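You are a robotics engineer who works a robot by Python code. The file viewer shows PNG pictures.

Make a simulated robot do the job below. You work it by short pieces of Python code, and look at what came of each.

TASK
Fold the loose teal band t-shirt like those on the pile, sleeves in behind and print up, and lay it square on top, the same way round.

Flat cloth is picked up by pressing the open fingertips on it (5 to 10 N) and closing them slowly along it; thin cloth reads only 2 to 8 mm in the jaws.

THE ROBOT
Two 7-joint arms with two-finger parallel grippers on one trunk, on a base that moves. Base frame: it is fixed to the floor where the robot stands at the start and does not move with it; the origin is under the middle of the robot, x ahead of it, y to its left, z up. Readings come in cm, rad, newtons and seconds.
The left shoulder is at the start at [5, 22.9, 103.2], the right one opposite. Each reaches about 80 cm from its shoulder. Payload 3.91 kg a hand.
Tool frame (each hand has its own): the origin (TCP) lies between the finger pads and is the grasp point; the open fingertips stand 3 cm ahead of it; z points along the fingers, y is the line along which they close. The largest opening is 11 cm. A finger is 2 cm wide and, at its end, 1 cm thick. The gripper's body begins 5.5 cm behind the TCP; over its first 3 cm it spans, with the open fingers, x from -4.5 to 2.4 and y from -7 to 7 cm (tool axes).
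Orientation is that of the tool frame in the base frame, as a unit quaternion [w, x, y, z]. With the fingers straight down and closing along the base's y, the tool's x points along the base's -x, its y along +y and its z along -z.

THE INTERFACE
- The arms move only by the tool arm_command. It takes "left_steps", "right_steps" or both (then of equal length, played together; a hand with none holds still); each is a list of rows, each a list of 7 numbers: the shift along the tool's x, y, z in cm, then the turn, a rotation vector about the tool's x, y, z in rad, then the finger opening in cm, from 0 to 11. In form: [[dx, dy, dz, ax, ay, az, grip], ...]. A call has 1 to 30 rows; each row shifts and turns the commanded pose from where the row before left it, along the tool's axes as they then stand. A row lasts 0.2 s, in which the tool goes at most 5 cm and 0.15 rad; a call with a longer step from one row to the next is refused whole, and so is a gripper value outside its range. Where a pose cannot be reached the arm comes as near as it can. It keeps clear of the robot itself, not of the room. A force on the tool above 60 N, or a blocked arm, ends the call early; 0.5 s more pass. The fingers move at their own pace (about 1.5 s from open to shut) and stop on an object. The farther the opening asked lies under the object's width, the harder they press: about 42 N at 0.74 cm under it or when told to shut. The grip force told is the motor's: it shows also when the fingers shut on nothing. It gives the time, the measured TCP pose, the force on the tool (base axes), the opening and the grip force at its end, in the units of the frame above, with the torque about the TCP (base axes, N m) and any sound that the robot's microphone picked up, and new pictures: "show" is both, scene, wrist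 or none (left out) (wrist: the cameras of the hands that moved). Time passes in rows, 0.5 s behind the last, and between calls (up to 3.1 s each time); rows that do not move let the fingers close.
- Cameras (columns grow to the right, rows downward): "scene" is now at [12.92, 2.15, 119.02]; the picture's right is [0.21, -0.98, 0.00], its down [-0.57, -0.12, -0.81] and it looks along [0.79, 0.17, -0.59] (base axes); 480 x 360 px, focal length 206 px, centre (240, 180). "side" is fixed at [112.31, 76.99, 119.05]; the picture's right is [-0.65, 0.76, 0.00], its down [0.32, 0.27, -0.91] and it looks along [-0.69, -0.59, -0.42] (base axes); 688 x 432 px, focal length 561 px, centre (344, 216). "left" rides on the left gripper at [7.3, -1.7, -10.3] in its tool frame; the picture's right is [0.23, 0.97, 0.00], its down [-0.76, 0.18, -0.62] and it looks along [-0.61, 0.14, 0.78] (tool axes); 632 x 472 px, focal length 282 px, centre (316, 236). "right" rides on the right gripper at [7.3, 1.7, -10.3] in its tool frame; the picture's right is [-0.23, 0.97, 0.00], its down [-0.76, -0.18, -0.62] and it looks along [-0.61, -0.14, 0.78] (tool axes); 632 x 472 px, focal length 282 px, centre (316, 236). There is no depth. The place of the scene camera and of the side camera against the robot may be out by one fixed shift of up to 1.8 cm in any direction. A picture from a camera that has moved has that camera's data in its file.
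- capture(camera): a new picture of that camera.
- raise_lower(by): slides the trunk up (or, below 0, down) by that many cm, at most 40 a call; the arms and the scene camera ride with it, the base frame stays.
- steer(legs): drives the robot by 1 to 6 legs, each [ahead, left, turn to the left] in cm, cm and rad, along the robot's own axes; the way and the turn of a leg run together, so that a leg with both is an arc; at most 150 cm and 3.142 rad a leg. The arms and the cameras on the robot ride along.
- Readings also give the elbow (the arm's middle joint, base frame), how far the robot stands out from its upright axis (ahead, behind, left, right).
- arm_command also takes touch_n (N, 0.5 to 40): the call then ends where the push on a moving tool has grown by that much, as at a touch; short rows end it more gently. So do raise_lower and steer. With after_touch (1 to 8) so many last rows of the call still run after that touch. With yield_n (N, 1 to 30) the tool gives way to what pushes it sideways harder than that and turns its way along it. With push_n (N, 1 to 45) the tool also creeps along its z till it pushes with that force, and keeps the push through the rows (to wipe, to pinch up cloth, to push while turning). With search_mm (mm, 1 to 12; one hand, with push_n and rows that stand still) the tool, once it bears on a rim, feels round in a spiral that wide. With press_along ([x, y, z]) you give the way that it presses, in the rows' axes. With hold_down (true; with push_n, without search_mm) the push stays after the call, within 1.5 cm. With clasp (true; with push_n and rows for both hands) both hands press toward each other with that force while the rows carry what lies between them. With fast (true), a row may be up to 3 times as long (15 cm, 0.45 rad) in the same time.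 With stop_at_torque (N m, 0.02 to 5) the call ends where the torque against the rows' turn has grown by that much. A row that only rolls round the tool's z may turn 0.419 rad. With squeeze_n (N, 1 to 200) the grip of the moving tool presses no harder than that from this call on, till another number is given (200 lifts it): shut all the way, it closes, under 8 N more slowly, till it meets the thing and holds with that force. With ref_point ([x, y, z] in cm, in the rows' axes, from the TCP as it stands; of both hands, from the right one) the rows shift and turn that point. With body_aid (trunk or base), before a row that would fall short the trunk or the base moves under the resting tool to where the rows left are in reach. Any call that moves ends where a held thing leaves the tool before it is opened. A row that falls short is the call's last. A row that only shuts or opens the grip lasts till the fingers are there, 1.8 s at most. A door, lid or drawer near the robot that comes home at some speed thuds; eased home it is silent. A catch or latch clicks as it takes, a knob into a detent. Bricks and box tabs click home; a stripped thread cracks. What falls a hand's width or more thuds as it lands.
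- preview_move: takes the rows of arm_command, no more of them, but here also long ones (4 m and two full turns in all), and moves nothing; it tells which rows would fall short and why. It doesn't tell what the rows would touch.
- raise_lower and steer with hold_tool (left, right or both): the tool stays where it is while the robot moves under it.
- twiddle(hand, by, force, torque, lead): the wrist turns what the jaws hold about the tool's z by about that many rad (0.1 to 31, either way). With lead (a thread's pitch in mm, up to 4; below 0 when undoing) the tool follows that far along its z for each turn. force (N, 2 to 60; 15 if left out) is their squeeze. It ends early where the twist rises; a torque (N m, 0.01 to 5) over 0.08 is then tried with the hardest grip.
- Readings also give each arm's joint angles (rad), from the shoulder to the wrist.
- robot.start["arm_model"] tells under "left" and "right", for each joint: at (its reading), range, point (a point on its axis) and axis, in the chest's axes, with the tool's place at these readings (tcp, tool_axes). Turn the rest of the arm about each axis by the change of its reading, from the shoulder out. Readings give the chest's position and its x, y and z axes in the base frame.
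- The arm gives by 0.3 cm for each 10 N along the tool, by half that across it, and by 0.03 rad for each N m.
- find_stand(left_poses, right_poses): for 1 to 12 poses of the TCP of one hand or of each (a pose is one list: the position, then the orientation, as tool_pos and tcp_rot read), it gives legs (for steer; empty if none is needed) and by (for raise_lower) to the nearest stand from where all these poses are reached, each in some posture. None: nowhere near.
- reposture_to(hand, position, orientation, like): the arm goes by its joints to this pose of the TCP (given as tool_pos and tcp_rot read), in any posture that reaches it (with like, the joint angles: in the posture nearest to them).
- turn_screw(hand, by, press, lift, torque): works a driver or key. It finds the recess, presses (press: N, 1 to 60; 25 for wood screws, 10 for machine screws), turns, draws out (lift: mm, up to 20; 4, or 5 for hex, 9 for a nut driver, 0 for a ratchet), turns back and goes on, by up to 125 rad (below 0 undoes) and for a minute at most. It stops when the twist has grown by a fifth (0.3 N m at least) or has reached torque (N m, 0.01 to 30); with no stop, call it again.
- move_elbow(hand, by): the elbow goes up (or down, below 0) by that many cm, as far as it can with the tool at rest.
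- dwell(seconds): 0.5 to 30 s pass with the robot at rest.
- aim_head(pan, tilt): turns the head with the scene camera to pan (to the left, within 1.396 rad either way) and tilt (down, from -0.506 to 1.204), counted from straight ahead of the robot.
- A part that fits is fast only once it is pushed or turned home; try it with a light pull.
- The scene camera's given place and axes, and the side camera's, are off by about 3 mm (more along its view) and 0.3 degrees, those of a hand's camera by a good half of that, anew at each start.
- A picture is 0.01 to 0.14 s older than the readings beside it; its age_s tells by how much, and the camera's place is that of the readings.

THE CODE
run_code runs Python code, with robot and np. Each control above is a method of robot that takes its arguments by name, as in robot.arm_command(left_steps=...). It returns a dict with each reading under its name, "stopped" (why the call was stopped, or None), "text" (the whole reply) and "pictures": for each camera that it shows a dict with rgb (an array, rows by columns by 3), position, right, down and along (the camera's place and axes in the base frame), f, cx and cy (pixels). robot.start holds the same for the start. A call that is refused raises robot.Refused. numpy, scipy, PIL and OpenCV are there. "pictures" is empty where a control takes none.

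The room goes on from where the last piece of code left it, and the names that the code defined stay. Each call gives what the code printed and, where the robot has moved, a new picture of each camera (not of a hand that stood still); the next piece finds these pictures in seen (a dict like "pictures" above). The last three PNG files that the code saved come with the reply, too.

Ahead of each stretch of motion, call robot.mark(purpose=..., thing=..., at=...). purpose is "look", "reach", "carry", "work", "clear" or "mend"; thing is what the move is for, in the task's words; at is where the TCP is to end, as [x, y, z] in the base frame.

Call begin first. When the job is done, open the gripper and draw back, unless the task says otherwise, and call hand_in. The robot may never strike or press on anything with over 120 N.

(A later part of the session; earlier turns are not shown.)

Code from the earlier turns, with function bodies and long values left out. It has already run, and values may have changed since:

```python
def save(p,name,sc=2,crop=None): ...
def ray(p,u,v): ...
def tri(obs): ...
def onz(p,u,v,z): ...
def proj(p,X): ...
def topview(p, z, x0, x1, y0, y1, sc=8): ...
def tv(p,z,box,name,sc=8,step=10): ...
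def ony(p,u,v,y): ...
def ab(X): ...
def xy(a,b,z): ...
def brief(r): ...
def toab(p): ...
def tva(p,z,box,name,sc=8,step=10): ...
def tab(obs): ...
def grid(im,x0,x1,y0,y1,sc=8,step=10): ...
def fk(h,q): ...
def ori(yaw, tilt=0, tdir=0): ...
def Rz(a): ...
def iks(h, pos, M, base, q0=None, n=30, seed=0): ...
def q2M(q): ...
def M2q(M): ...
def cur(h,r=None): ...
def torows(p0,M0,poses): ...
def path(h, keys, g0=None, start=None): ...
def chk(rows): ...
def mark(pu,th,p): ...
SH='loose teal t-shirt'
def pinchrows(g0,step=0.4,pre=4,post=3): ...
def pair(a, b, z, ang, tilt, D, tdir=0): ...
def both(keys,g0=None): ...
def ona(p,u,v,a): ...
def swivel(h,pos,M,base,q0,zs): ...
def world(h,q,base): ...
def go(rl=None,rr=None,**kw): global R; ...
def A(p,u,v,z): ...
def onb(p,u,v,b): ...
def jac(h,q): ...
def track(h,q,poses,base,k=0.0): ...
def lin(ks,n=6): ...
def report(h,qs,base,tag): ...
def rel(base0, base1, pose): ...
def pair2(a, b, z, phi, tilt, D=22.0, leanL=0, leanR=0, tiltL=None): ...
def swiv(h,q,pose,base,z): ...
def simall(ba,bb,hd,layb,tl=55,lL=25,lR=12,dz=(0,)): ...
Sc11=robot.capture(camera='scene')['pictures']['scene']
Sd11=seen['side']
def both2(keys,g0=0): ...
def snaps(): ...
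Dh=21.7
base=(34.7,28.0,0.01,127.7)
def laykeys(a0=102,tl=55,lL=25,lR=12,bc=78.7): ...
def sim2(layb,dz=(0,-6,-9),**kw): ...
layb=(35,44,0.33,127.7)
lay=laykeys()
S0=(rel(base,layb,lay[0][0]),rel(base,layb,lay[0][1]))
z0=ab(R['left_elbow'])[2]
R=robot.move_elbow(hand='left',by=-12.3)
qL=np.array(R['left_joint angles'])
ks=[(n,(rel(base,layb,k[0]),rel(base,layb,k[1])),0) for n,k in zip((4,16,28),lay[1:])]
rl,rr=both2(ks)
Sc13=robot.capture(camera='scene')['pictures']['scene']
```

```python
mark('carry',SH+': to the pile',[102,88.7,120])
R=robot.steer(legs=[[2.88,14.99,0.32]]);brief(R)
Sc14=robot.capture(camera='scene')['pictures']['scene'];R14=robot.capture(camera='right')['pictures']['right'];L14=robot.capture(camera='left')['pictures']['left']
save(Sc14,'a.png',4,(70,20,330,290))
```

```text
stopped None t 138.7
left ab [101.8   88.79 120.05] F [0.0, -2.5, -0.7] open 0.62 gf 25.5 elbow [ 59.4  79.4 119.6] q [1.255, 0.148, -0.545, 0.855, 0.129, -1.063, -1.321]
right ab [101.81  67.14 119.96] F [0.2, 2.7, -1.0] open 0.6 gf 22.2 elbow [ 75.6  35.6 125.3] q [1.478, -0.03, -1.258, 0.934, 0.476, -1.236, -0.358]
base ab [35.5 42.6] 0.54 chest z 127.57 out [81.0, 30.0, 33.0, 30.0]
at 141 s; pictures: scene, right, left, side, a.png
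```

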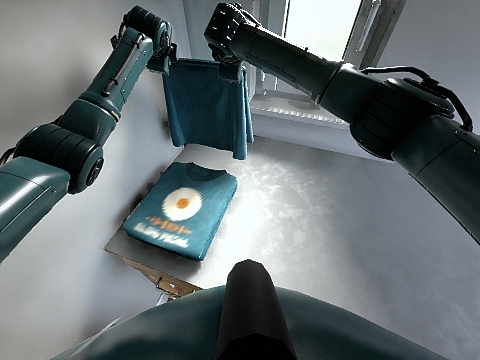

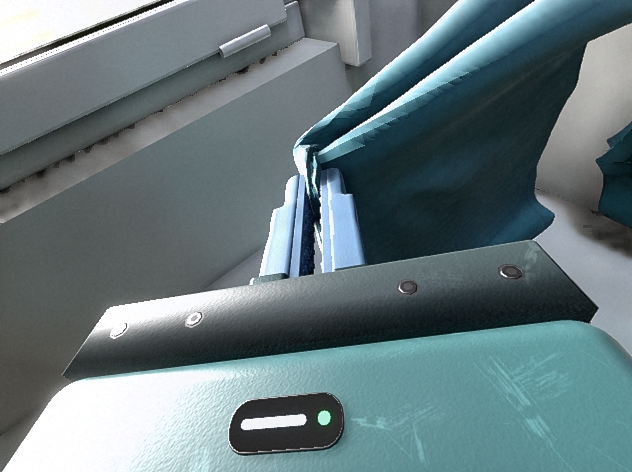

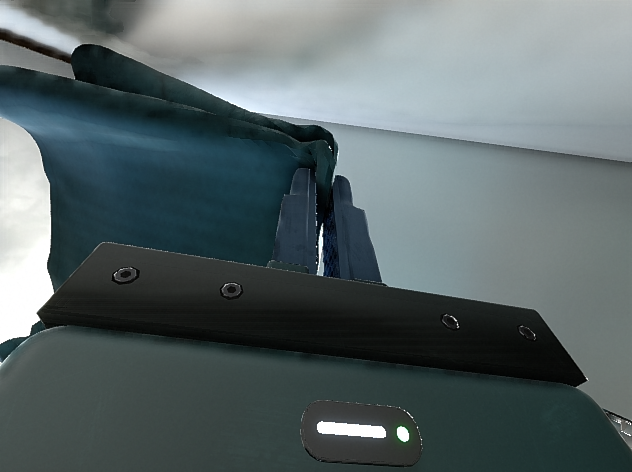

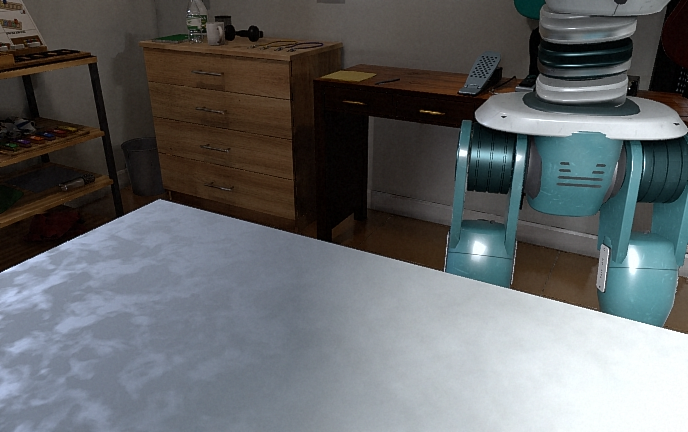

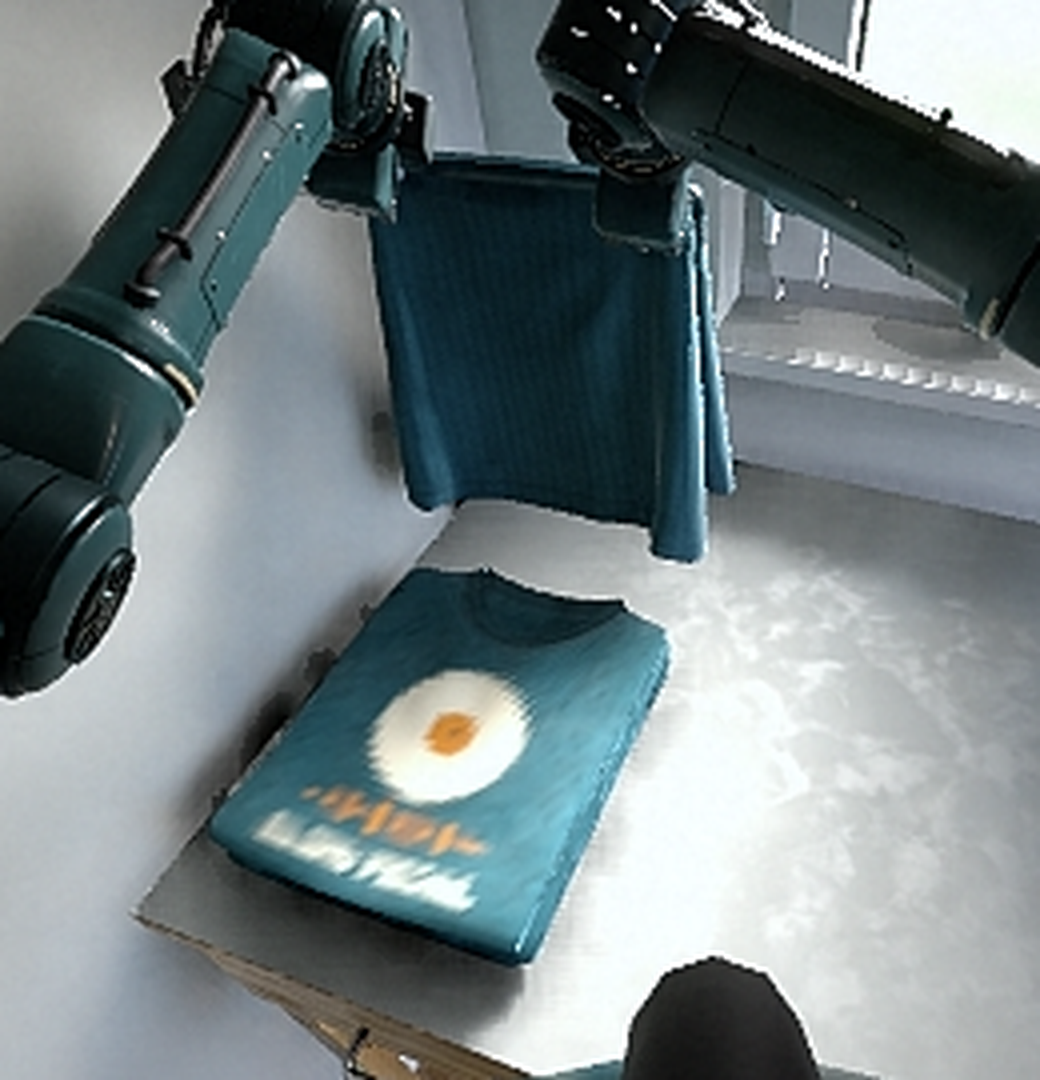

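```python
print('hem left corner',tab([(Sc14,176,147),(R14,554,218)]))
print('hem right (scene ray)',[A(Sc14,240,160,z) for z in(88,89,90)])
print('hem mid',tab([(Sc14,190,145),(R14,537,192)]),'hem right inner',tab([(Sc14,233,152),(R14,586,45)]))
print('collar half left corner',[A(L14,74,52,z) for z in(87,88,89)],'hem left in L',[A(L14,0,66,z) for z in(88,89,90)])
print('collar half right corner',[A(Sc14,253,143,z) for z in(87,88,89)])
tva(Sc14,82.6,(55,105,55,100),'a.png',18,5)
print('wall',[A(Sc14,*uv,77.6) for uv in[(103.5,248),(185,146)]])
```

```text
hem left corner (array([98.74, 91.93, 88.27]), array([0.03, 0.03]))
hem right (scene ray) [array([100.2,  65.5,  88. ]), array([99.2, 65.1, 89. ]), array([98.2, 64.8, 90. ])]
hem mid (array([101.54,  87.57,  88.93]), array([0.63, 0.63])) hem right inner (array([103.42,  70.54,  88.61]), array([1.17, 1.17]))
collar half left corner [array([105.7,  97.1,  87. ]), array([105.4,  96.9,  88. ]), array([105. ,  96.8,  89. ])] hem left in L [array([100.2,  93.6,  88. ]), array([100. ,  93.6,  89. ]), array([99.7, 93.5, 90. ])]
collar half right corner [array([112.8,  64. ,  87. ]), array([111.5,  63.7,  88. ]), array([110.3,  63.4,  89. ])]
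wall [array([57.9, 96.9, 77.6]), array([111.4,  97.3,  77.6])]
at 141 s; pictures: a.png
```

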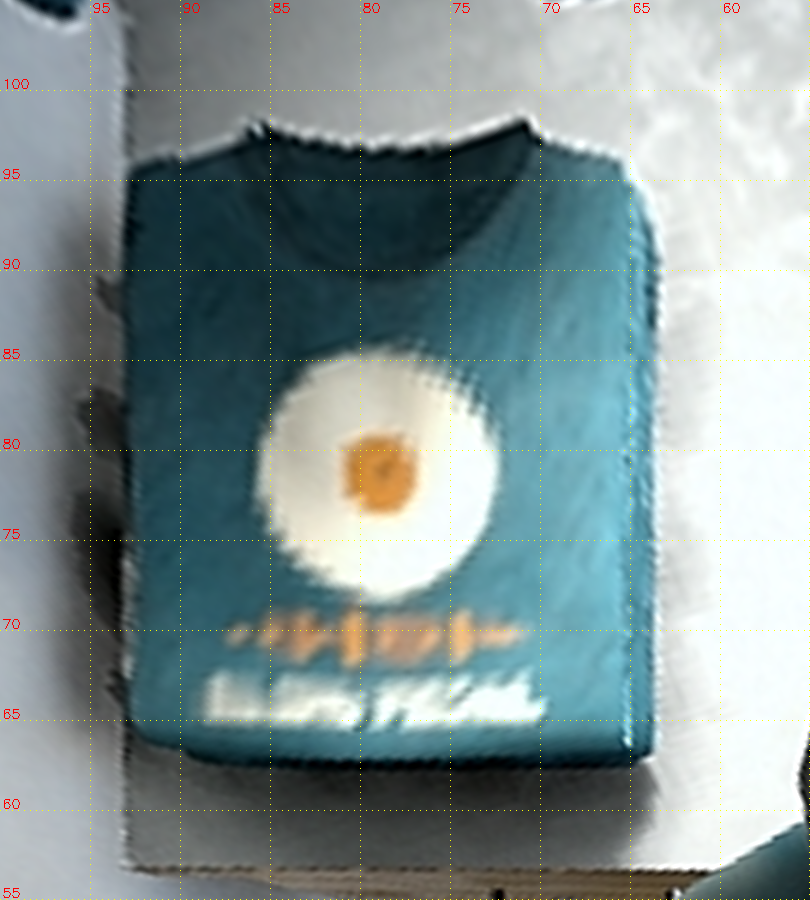

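```python
for X in[(105.4,96.9,88),(104,96.2,92),(98.7,92,88.3)]: print(X,np.round(proj(toab(Sc14),X),1),np.round(proj(toab(R14),X),1),np.round(proj(toab(L14),X),1))
print('Lcam',np.round(ab(L14['position']),1),'Rcam',np.round(ab(R14['position']),1))
def handcam(h,p,M):
    s=-1 if h=='left' else 1
    return dict(position=np.array(p)+M@np.array([7.3,1.7*s,-10.3]),right=M@np.array([-0.228*s,0.974,0]),down=M@np.array([-.764,-.176*s,-.621]),along=M@np.array([-.605,-.14*s,.784]),f=281.8,cx=316,cy=236)
k=pair2(77,46,118,-22,24,Dh,tiltL=10);Lo=handcam('left',*k[0]);Ro=handcam('right',*k[1]);So=toab(Sc11);Sdo=toab(Sd11)
print('then: collar near',tri([(Lo,312,34),(So,135,272)]),'hem near',tri([(Lo,238,38),(So,168,276)]))
print('collar far',tri([(Ro,377,30),(Sdo,495,420)]),'hem far',tri([(Ro,440,14),(Sdo,425,392),(So,212,197)]))
print('collar near side',tri([(Lo,312,34),(So,135,272),(Sdo,650,303)]))
save(L14,'a.png',3,(0,0,400,380));save(R14,'b.png',3,(270,0,632,280))
```

```text
(105.4, 96.9, 88) [174.1 135.6] [496.2 217.6] [74.5 52.5]
(104, 96.2, 92) [171.4 129.8] [490.5 234. ] [76.8 54.2]
(98.7, 92, 88.3) [175.8 147. ] [553.9 218.8] [-25.4  79.9]
Lcam [ 90.6  91.  125.7] Rcam [ 93.8  57.9 123.5]
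then: collar near (array([63.89, 55.68, 84.98]), array([0.22, 0.22])) hem near (array([62.76, 46.62, 85.58]), array([0.26, 0.26]))
collar far (array([92.4 , 45.64, 86.95]), array([0.85, 0.85])) hem far (array([89.48, 38.85, 84.21]), array([0.67, 1.03, 0.9 ]))
collar near side (array([63.99, 56.  , 84.49]), array([0.28, 0.3 , 0.31]))
at 141 s; pictures: a.png, b.png
```

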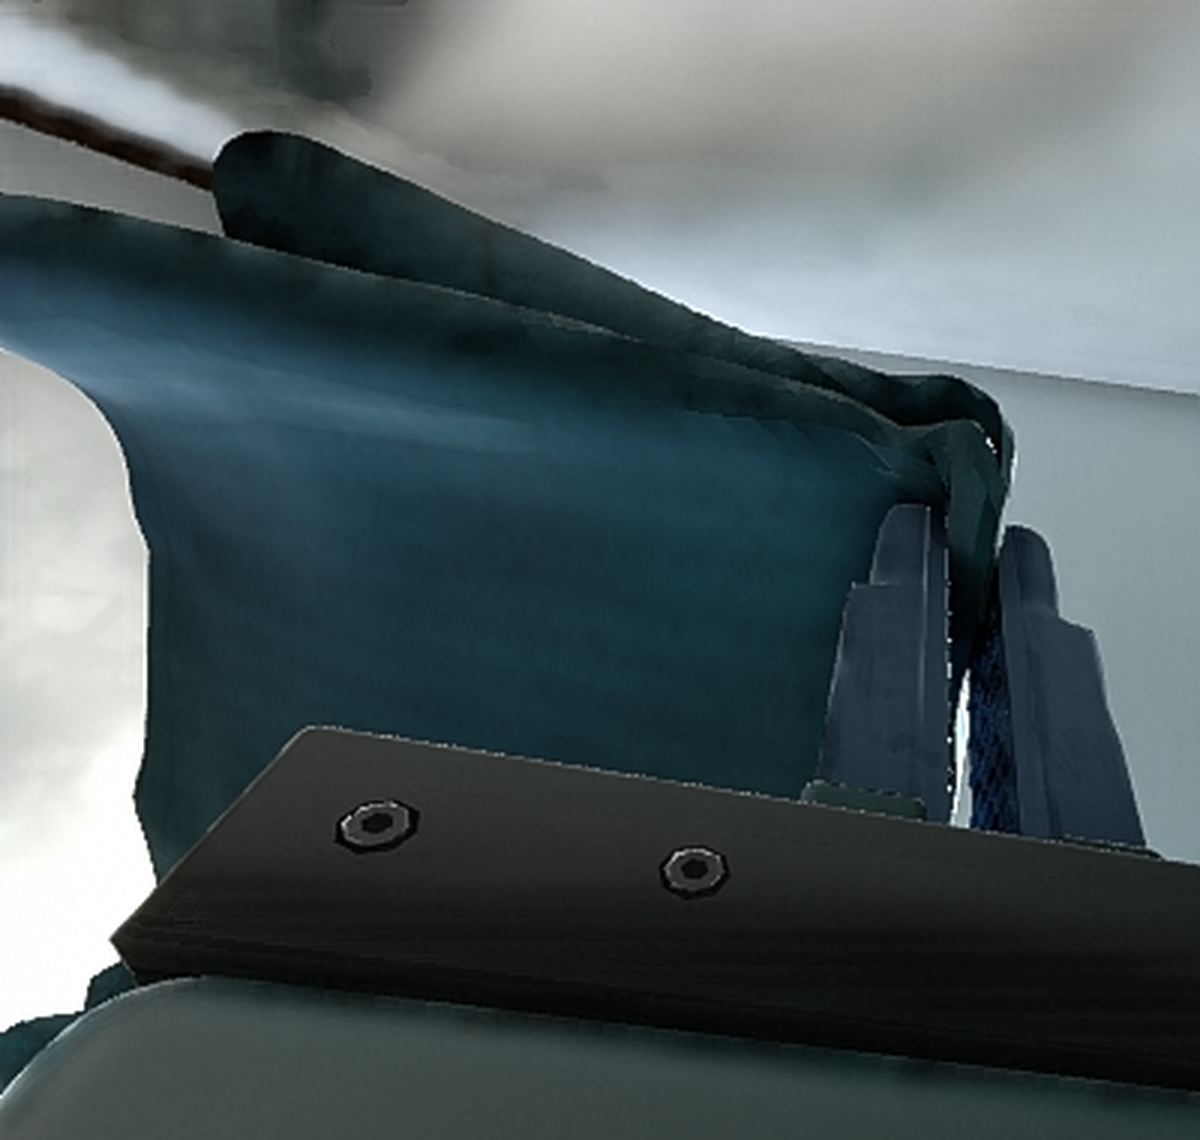

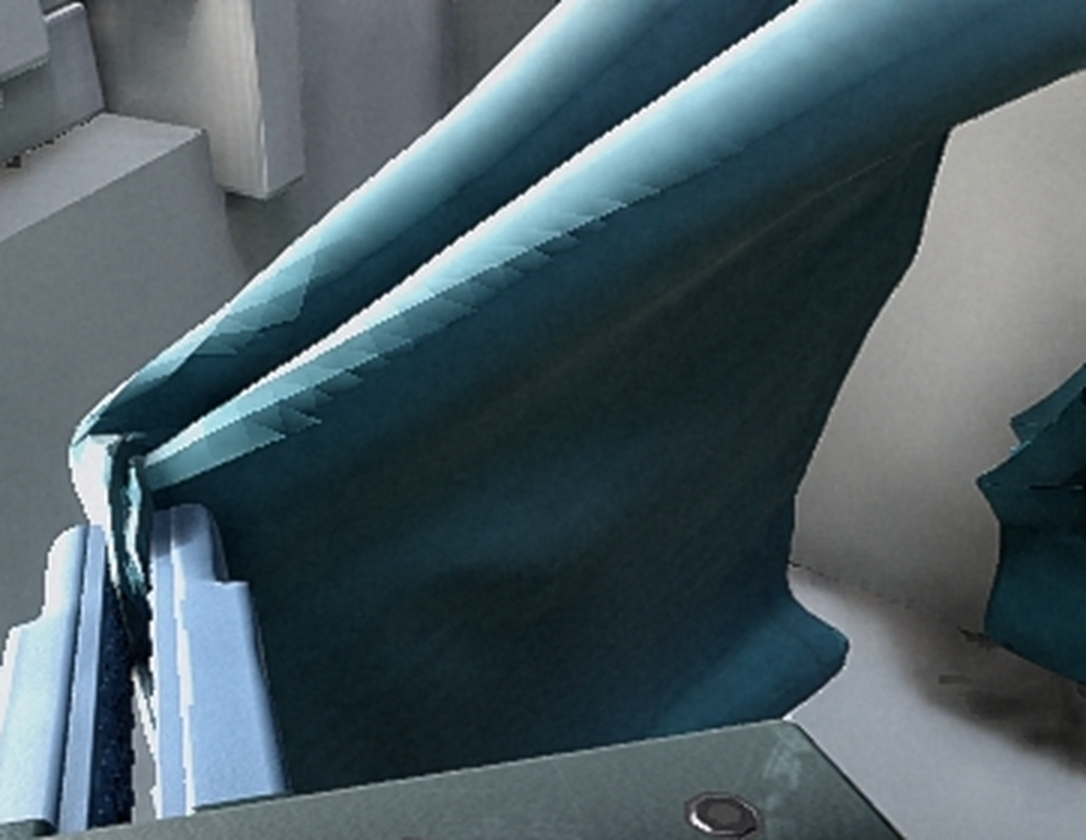

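```python
def pk(a,b,z,tl=55,lL=19,lR=15,D=None): return pair2(a,b,z,-90,tl,D or Dh,lL,lR)
layb=(35.5,42.6,0.33,127.6)
full=[(cur('left')[:2],cur('right')[:2]),pk(100,77.6,113.5),pk(96,77.6,109.5),pk(88,77.7,102.5),pk(78,77.8,94.8),pk(69,77.9,88.8),pk(63.5,77.9,86.2)]
for i,h in enumerate(('left','right')): report(h,track(h,R[h+'_joint angles'],lin([k[i] for k in full],4),layb),layb,'lay')
mark('carry',SH+': lay it on the pile',[63.7,88.7,86.2])
go(*both2([(5,full[1],0),(9,full[2],0),(16,full[3],0)]))
save(robot.capture(camera='scene')['pictures']['scene'],'a.png',4,(70,40,330,290))
```

```text
lay left margin 0.59 (j2) |q6|min 0.52 maxstep 0.10 elbow b max 84 zmin 103 end q [-0.38  0.66 -0.15  1.9  -0.16 -0.52 -0.94] elb [ 20.  81. 104.]
   lay right margin 0.19 (j2) |q6|min 1.19 maxstep 0.06 elbow b max 36 zmin 104 end q [ 0.67 -0.21 -1.85  1.35 -0.24 -1.64  0.45] elb [ 62.  36. 104.]
[(16, np.float64(1.58), np.float64(0.02)), (16, np.float64(1.58), np.float64(0.011))] every row is in reach
stopped None t 144.7
left ab [ 88.02  88.5  102.52] F [0.2, -1.2, -1.0] open 0.62 gf 25.8 elbow [ 44.3  84.1 105.2] q [0.588, 0.463, -0.482, 1.552, 0.159, -1.009, -1.215]
right ab [ 87.98  66.87 102.49] F [0.4, 0.8, -0.6] open 0.6 gf 22.7 elbow [ 73.8  31.8 113.9] q [1.105, 0.07, -1.459, 1.422, 0.126, -1.379, 0.051]
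base ab [35.5 42.6] 0.54 chest z 127.61 out [68.0, 30.0, 43.0, 30.0]
at 146 s; pictures: scene, right, left, side, a.png
```

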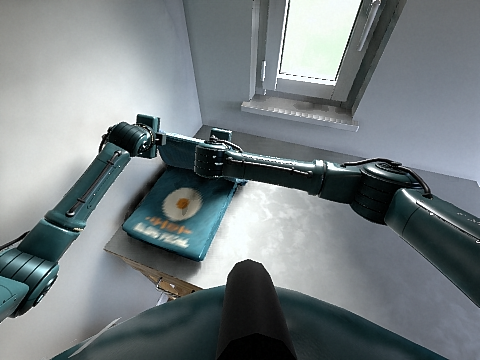

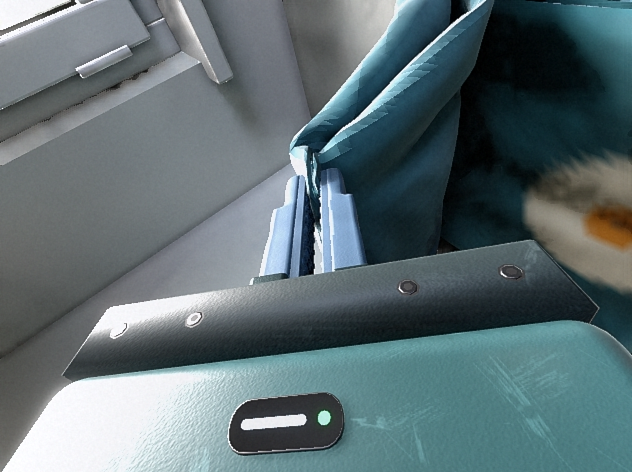

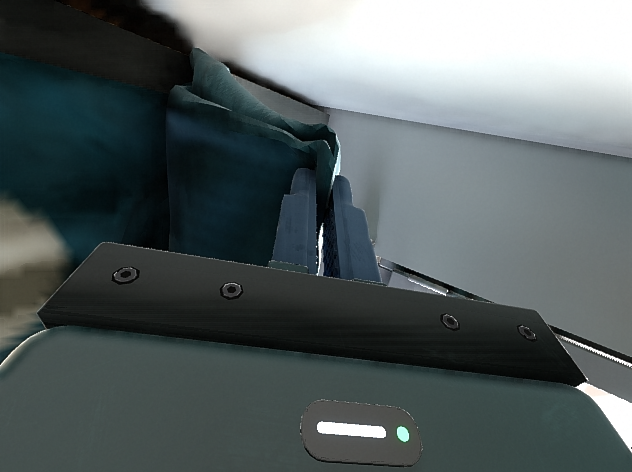

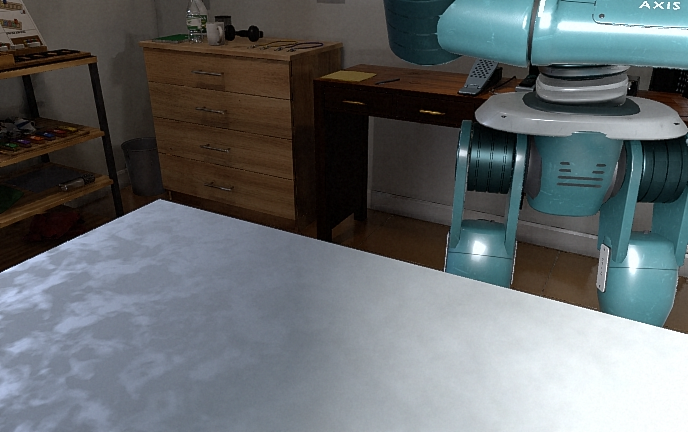

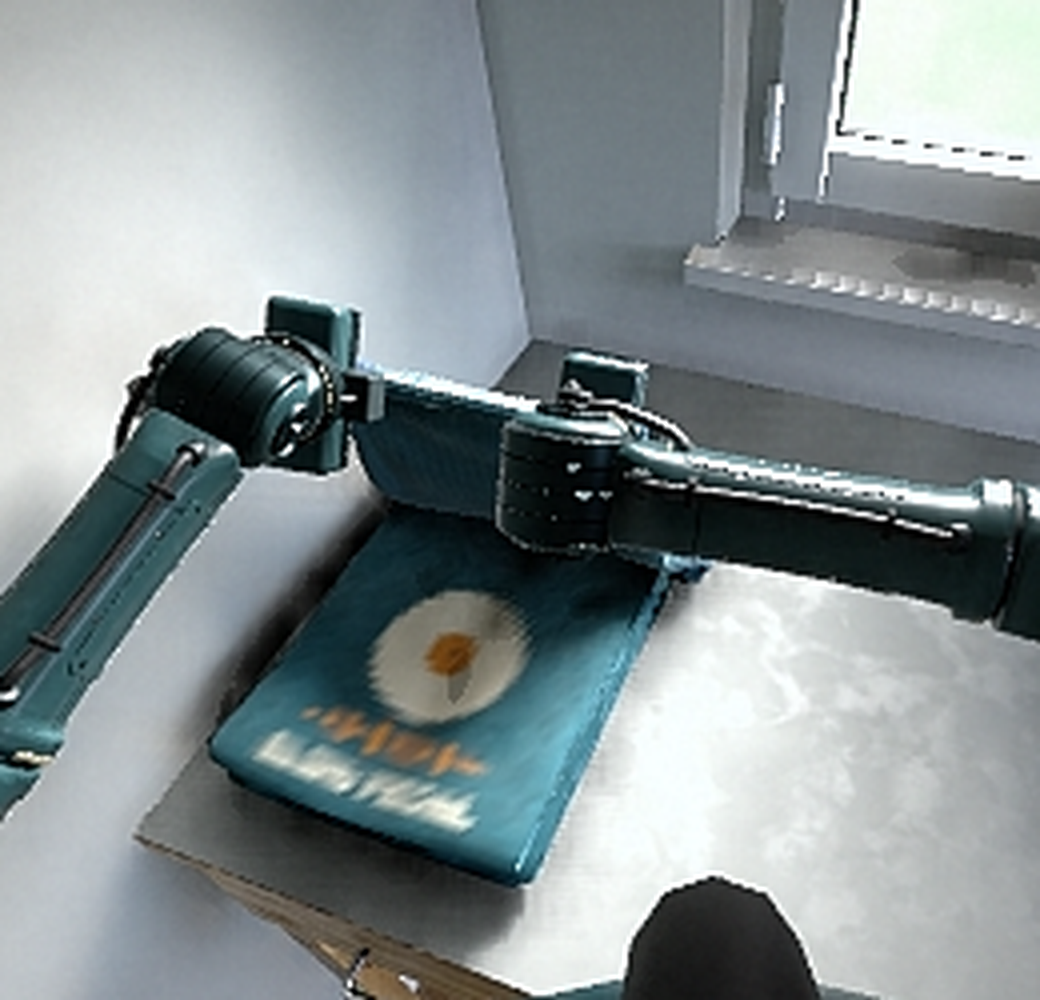

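```python
go(*both2([(8,full[4],0),(15,full[5],0),(18,pk(66,77.9,87.2),0)]))
Sc15=robot.capture(camera='scene')['pictures']['scene']
save(Sc15,'a.png',5,(80,130,280,290))
tva(Sc15,84.3,(55,110,55,100),'b.png',16,5)
```

```text
[(18, np.float64(1.63), np.float64(0.001)), (18, np.float64(1.63), np.float64(0.0))] every row is in reach
stopped None t 149.5
left ab [66.02 88.8  87.22] F [0.8, -0.6, -0.1] open 0.62 gf 26.3 elbow [ 21.8  82.6 103.4] q [-0.271, 0.668, -0.222, 1.885, -0.131, -0.588, -0.949]
right ab [65.98 67.02 87.25] F [1.4, 1.1, -0.4] open 0.6 gf 23.0 elbow [ 63.4  35.6 104.2] q [0.703, -0.152, -1.792, 1.393, -0.232, -1.618, 0.403]
base ab [35.5 42.6] 0.54 chest z 127.59 out [47.0, 30.0, 49.0, 30.0]
at 150 s; pictures: scene, right, left, side, a.png, b.png
```

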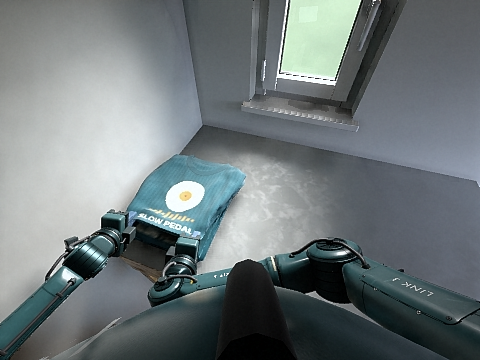

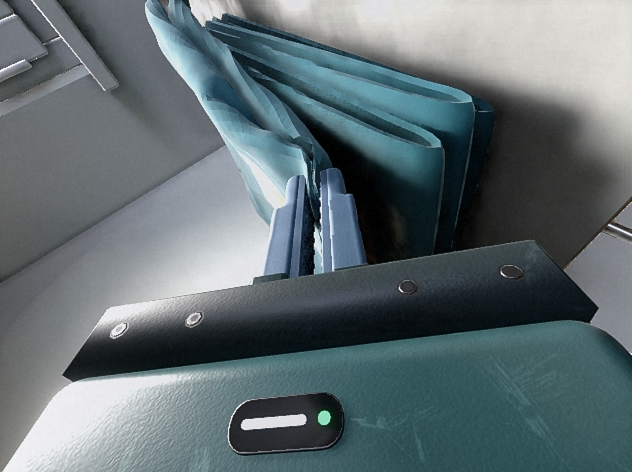

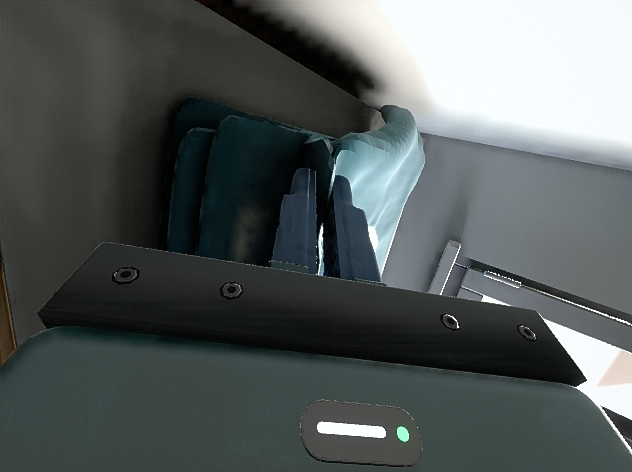

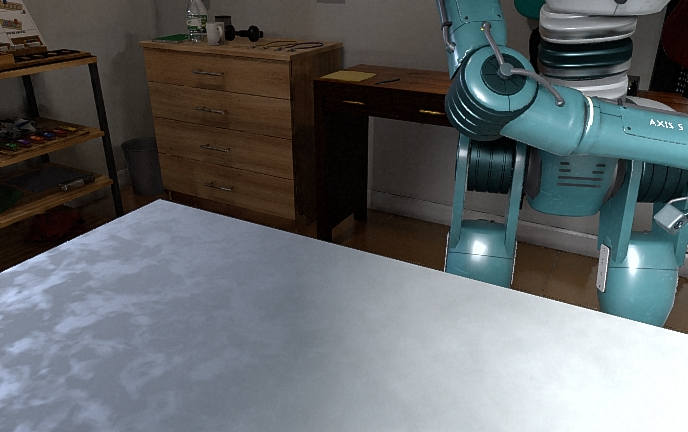

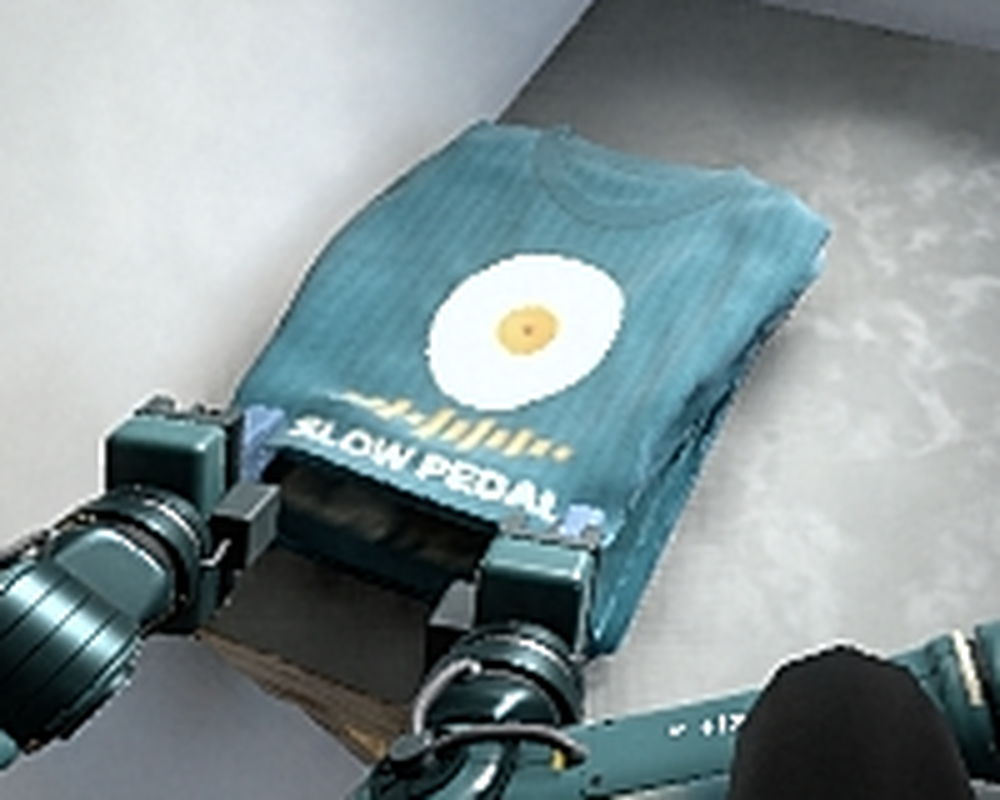

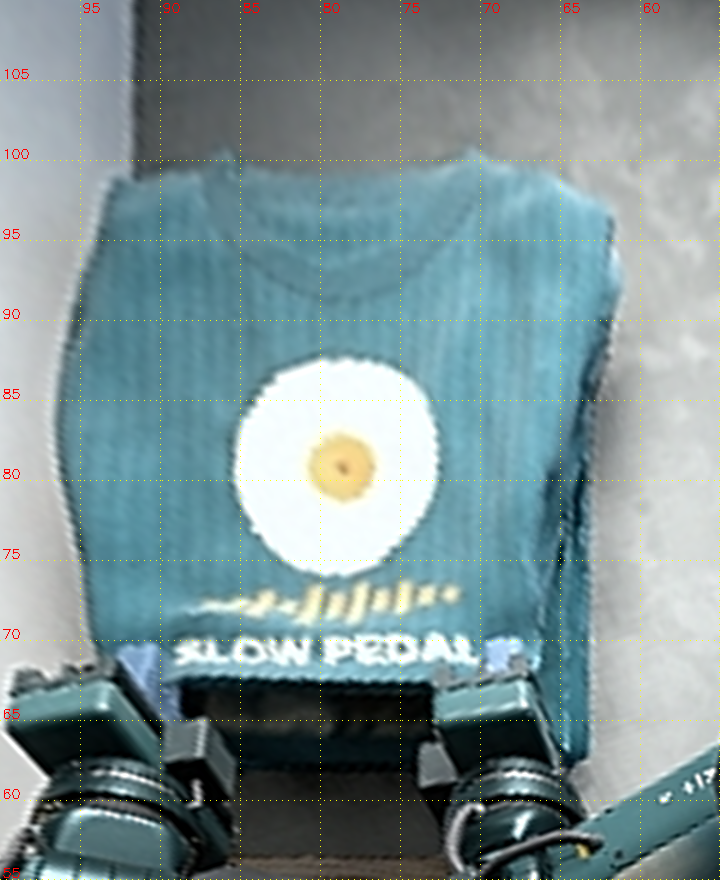

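```python
go(*both2([(4,pk(63.6,77.9,86.0),0)]))
Sc16=robot.capture(camera='scene')['pictures']['scene'];R16=robot.capture(camera='right')['pictures']['right'];L16=robot.capture(camera='left')['pictures']['left']
save(R16,'a.png',3,(120,0,520,290));save(L16,'b.png',4,(150,70,460,300))
tva(Sc16,84.5,(55,110,55,100),'c.png',16,5)
```

```text
[(4, np.float64(0.68), np.float64(0.001)), (4, np.float64(0.67), np.float64(0.001))] every row is in reach
stopped None t 152.1
left ab [63.62 88.78 86.17] F [2.8, 0.1, 2.6] open 0.65 gf 26.2 elbow [ 19.7  81.8 103.9] q [-0.363, 0.663, -0.176, 1.894, -0.182, -0.522, -0.927]
right ab [63.59 67.08 85.98] F [1.3, 1.3, -0.3] open 0.6 gf 23.2 elbow [ 61.8  36.  103.3] q [0.653, -0.185, -1.827, 1.356, -0.274, -1.63, 0.442]
base ab [35.5 42.6] 0.54 chest z 127.59 out [45.0, 30.0, 49.0, 30.0]
at 153 s; pictures: scene, right, left, side, a.png, b.png, c.png
```

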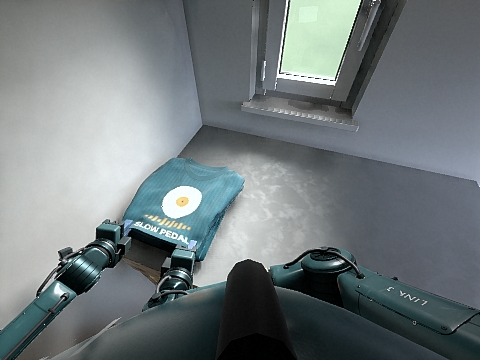

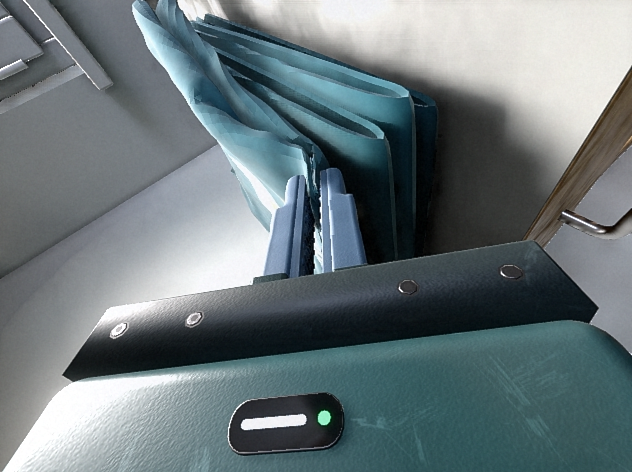

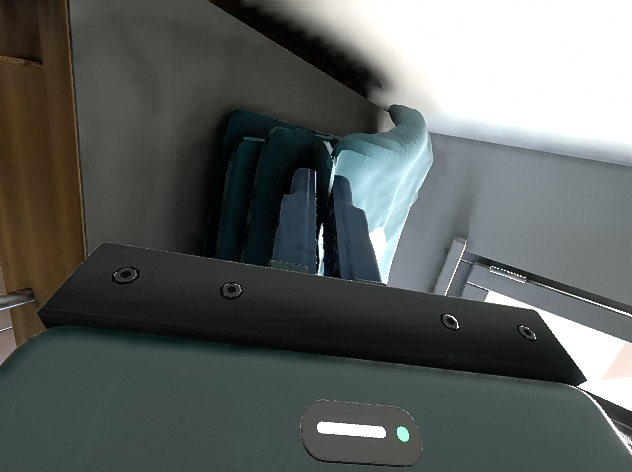

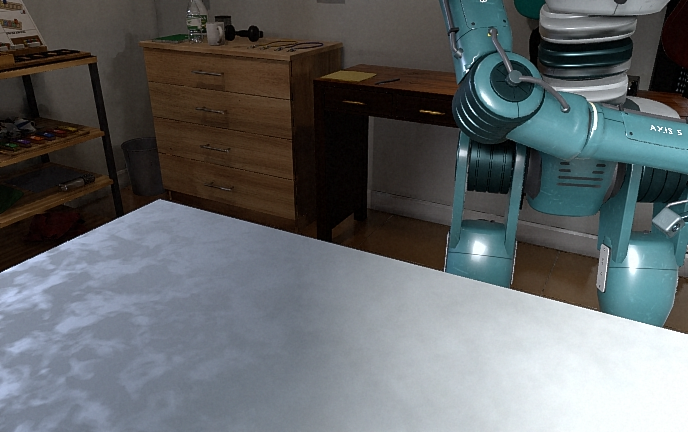

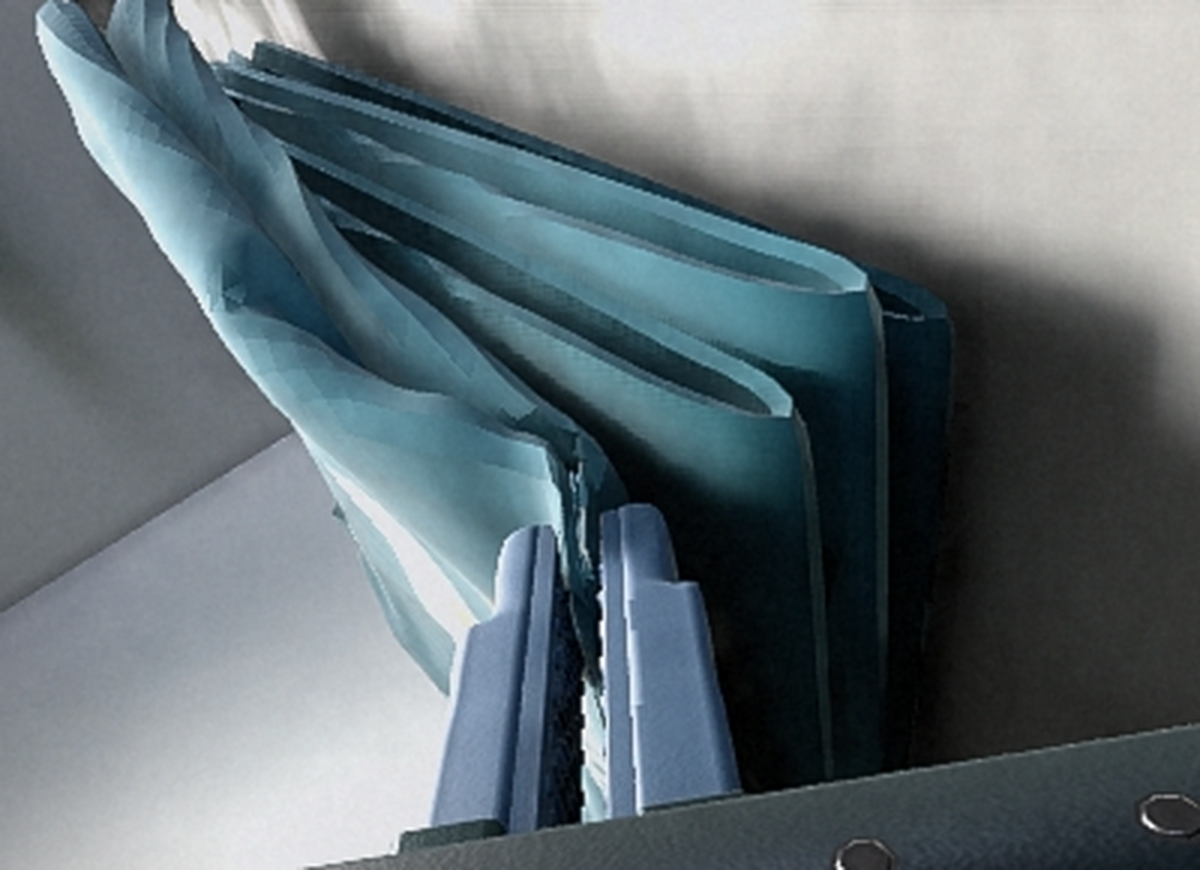

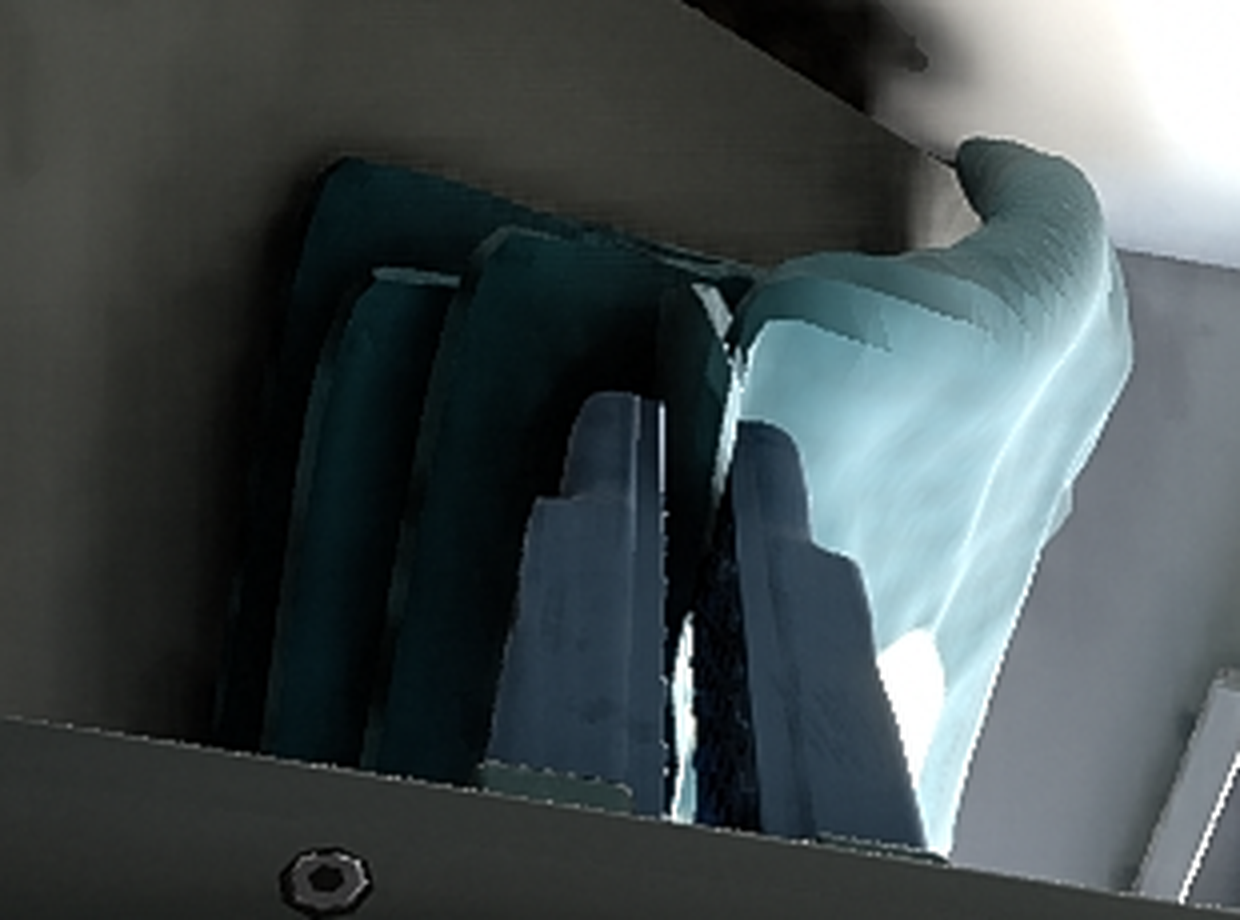

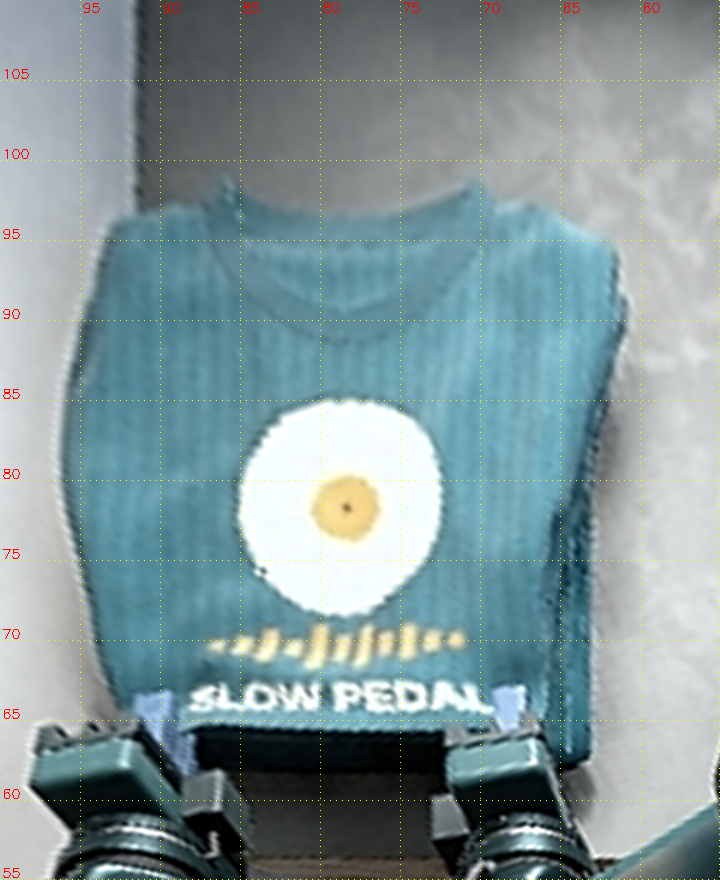

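```python
print('print',tab([(Sc16,182,201.3),(R16,261,193)]))
print('right shoulder',tab([(Sc16,245,178),(R16,135,4)]))
print('left corner',tab([(Sc16,172,158.5),(L16,391,107)]), 'left rays',[A(L16,391,106,z) for z in(81,82,83,84,85)])
print('left top',[A(L16,432,152,z) for z in(86,87,88)],[onb(L16,432,152,b) for b in(91,93)])
print('pile near-right corners in R',[onb(R16,*uv,65) for uv in[(383,138),(409,96),(436,104)]])
print('our right edge in R',[[onb(R16,*uv,b) for b in(62,64)] for uv in[(137,8),(175,3),(225,70),(290,130)]])
print('torque',np.round(ab(R['left_ft_torque']),3))
save(Sc16,'a.png',7,(110,145,260,275))
```

```text
print (array([78.92, 77.95, 84.26]), array([0.87, 0.87]))
right shoulder (array([96.95, 62.34, 82.48]), array([0.07, 0.07]))
left corner (array([103.28,  99.89,  75.4 ]), array([0.35, 0.35])) left rays [array([85.3, 97.1, 81. ]), array([82.3, 96.6, 82. ]), array([79.3, 96.2, 83. ]), array([76.2, 95.7, 84. ]), array([73.2, 95.3, 85. ])]
left top [array([89.4, 93.5, 86. ]), array([83. , 93.3, 87. ]), array([76.6, 93. , 88. ])] [array([18.1, 91. , 97.1]), array([75.3, 93. , 88.2])]
pile near-right corners in R [array([63.4, 65. , 81.9]), array([64.6, 65. , 79. ]), array([63.1, 65. , 78.9])]
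our right edge in R [[array([91.4, 62. , 83.4]), array([106.5,  64. ,  81. ])], [array([86.3, 62. , 81.4]), array([99.2, 64. , 78.1])], [array([69.5, 62. , 85.1]), array([75.2, 64. , 83.4])], [array([63.1, 62. , 86. ]), array([66.1, 64. , 84.7])]]
torque [ 0.04  -0.244  0.05 ]
at 153 s; pictures: a.png
```

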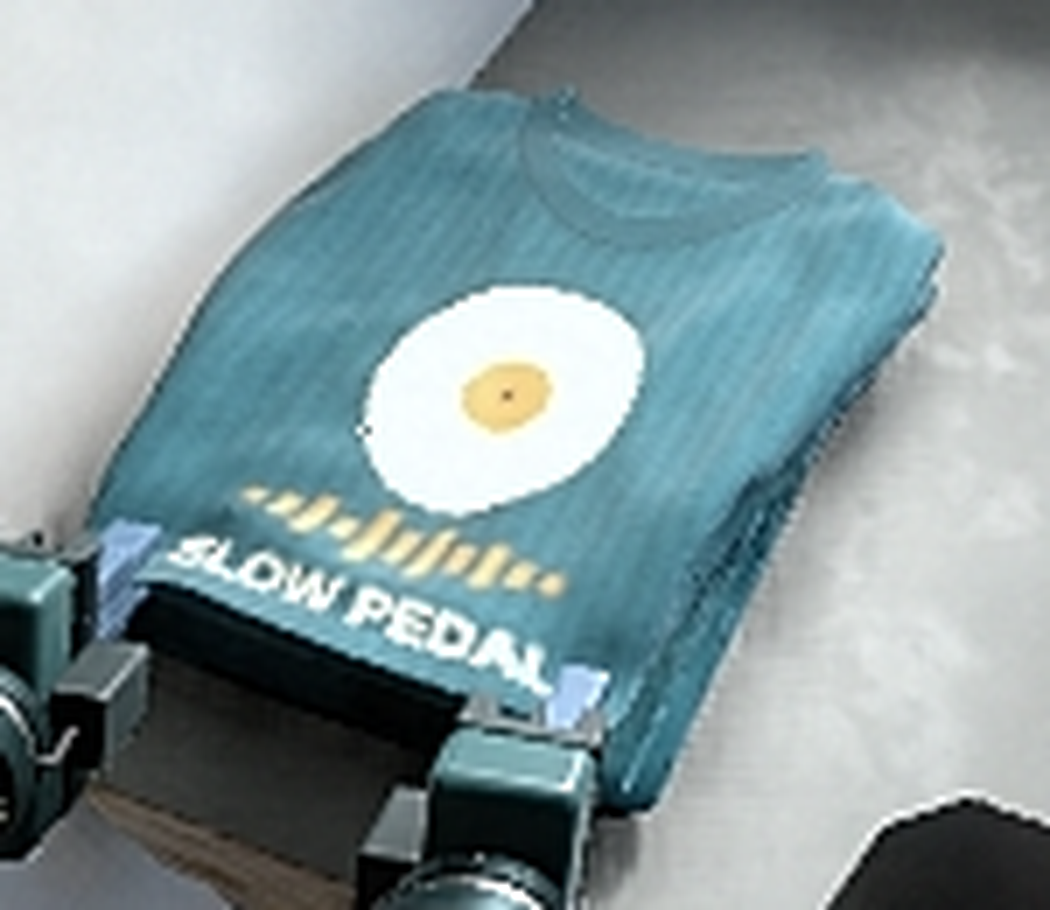

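```python
im=np.clip((L16['rgb']/255.)**0.6*255,0,255).astype(np.uint8);save(im,'a.png',6,(290,80,460,260))
# outline from the head camera, for three heights
for uv in[(124,216),(136,194),(146,180),(160,168),(172,158.5),(245,179),(243,187),(232,200),(221,210),(212,222)]:
    print(uv,[A(Sc16,*uv,z)[:2].tolist() for z in(82.5,85,87.5)])
```

```text
(124, 216) [[67.9, 94.7], [67.0, 92.7], [66.1, 90.7]]
(136, 194) [[76.8, 96.8], [75.5, 94.7], [74.3, 92.6]]
(146, 180) [[83.7, 97.5], [82.1, 95.4], [80.5, 93.2]]
(160, 168) [[90.9, 96.2], [89.0, 94.1], [87.1, 92.0]]
(172, 158.5) [[97.4, 94.6], [95.2, 92.5], [93.1, 90.5]]
(245, 179) [[96.4, 62.1], [94.3, 61.5], [92.2, 60.8]]
(243, 187) [[92.4, 61.6], [90.5, 61.0], [88.5, 60.3]]
(232, 200) [[85.6, 63.4], [83.9, 62.6], [82.3, 61.9]]
(221, 210) [[80.5, 65.4], [79.1, 64.6], [77.6, 63.8]]
(212, 222) [[75.3, 66.4], [74.1, 65.6], [72.9, 64.7]]
at 153 s; pictures: a.png
```

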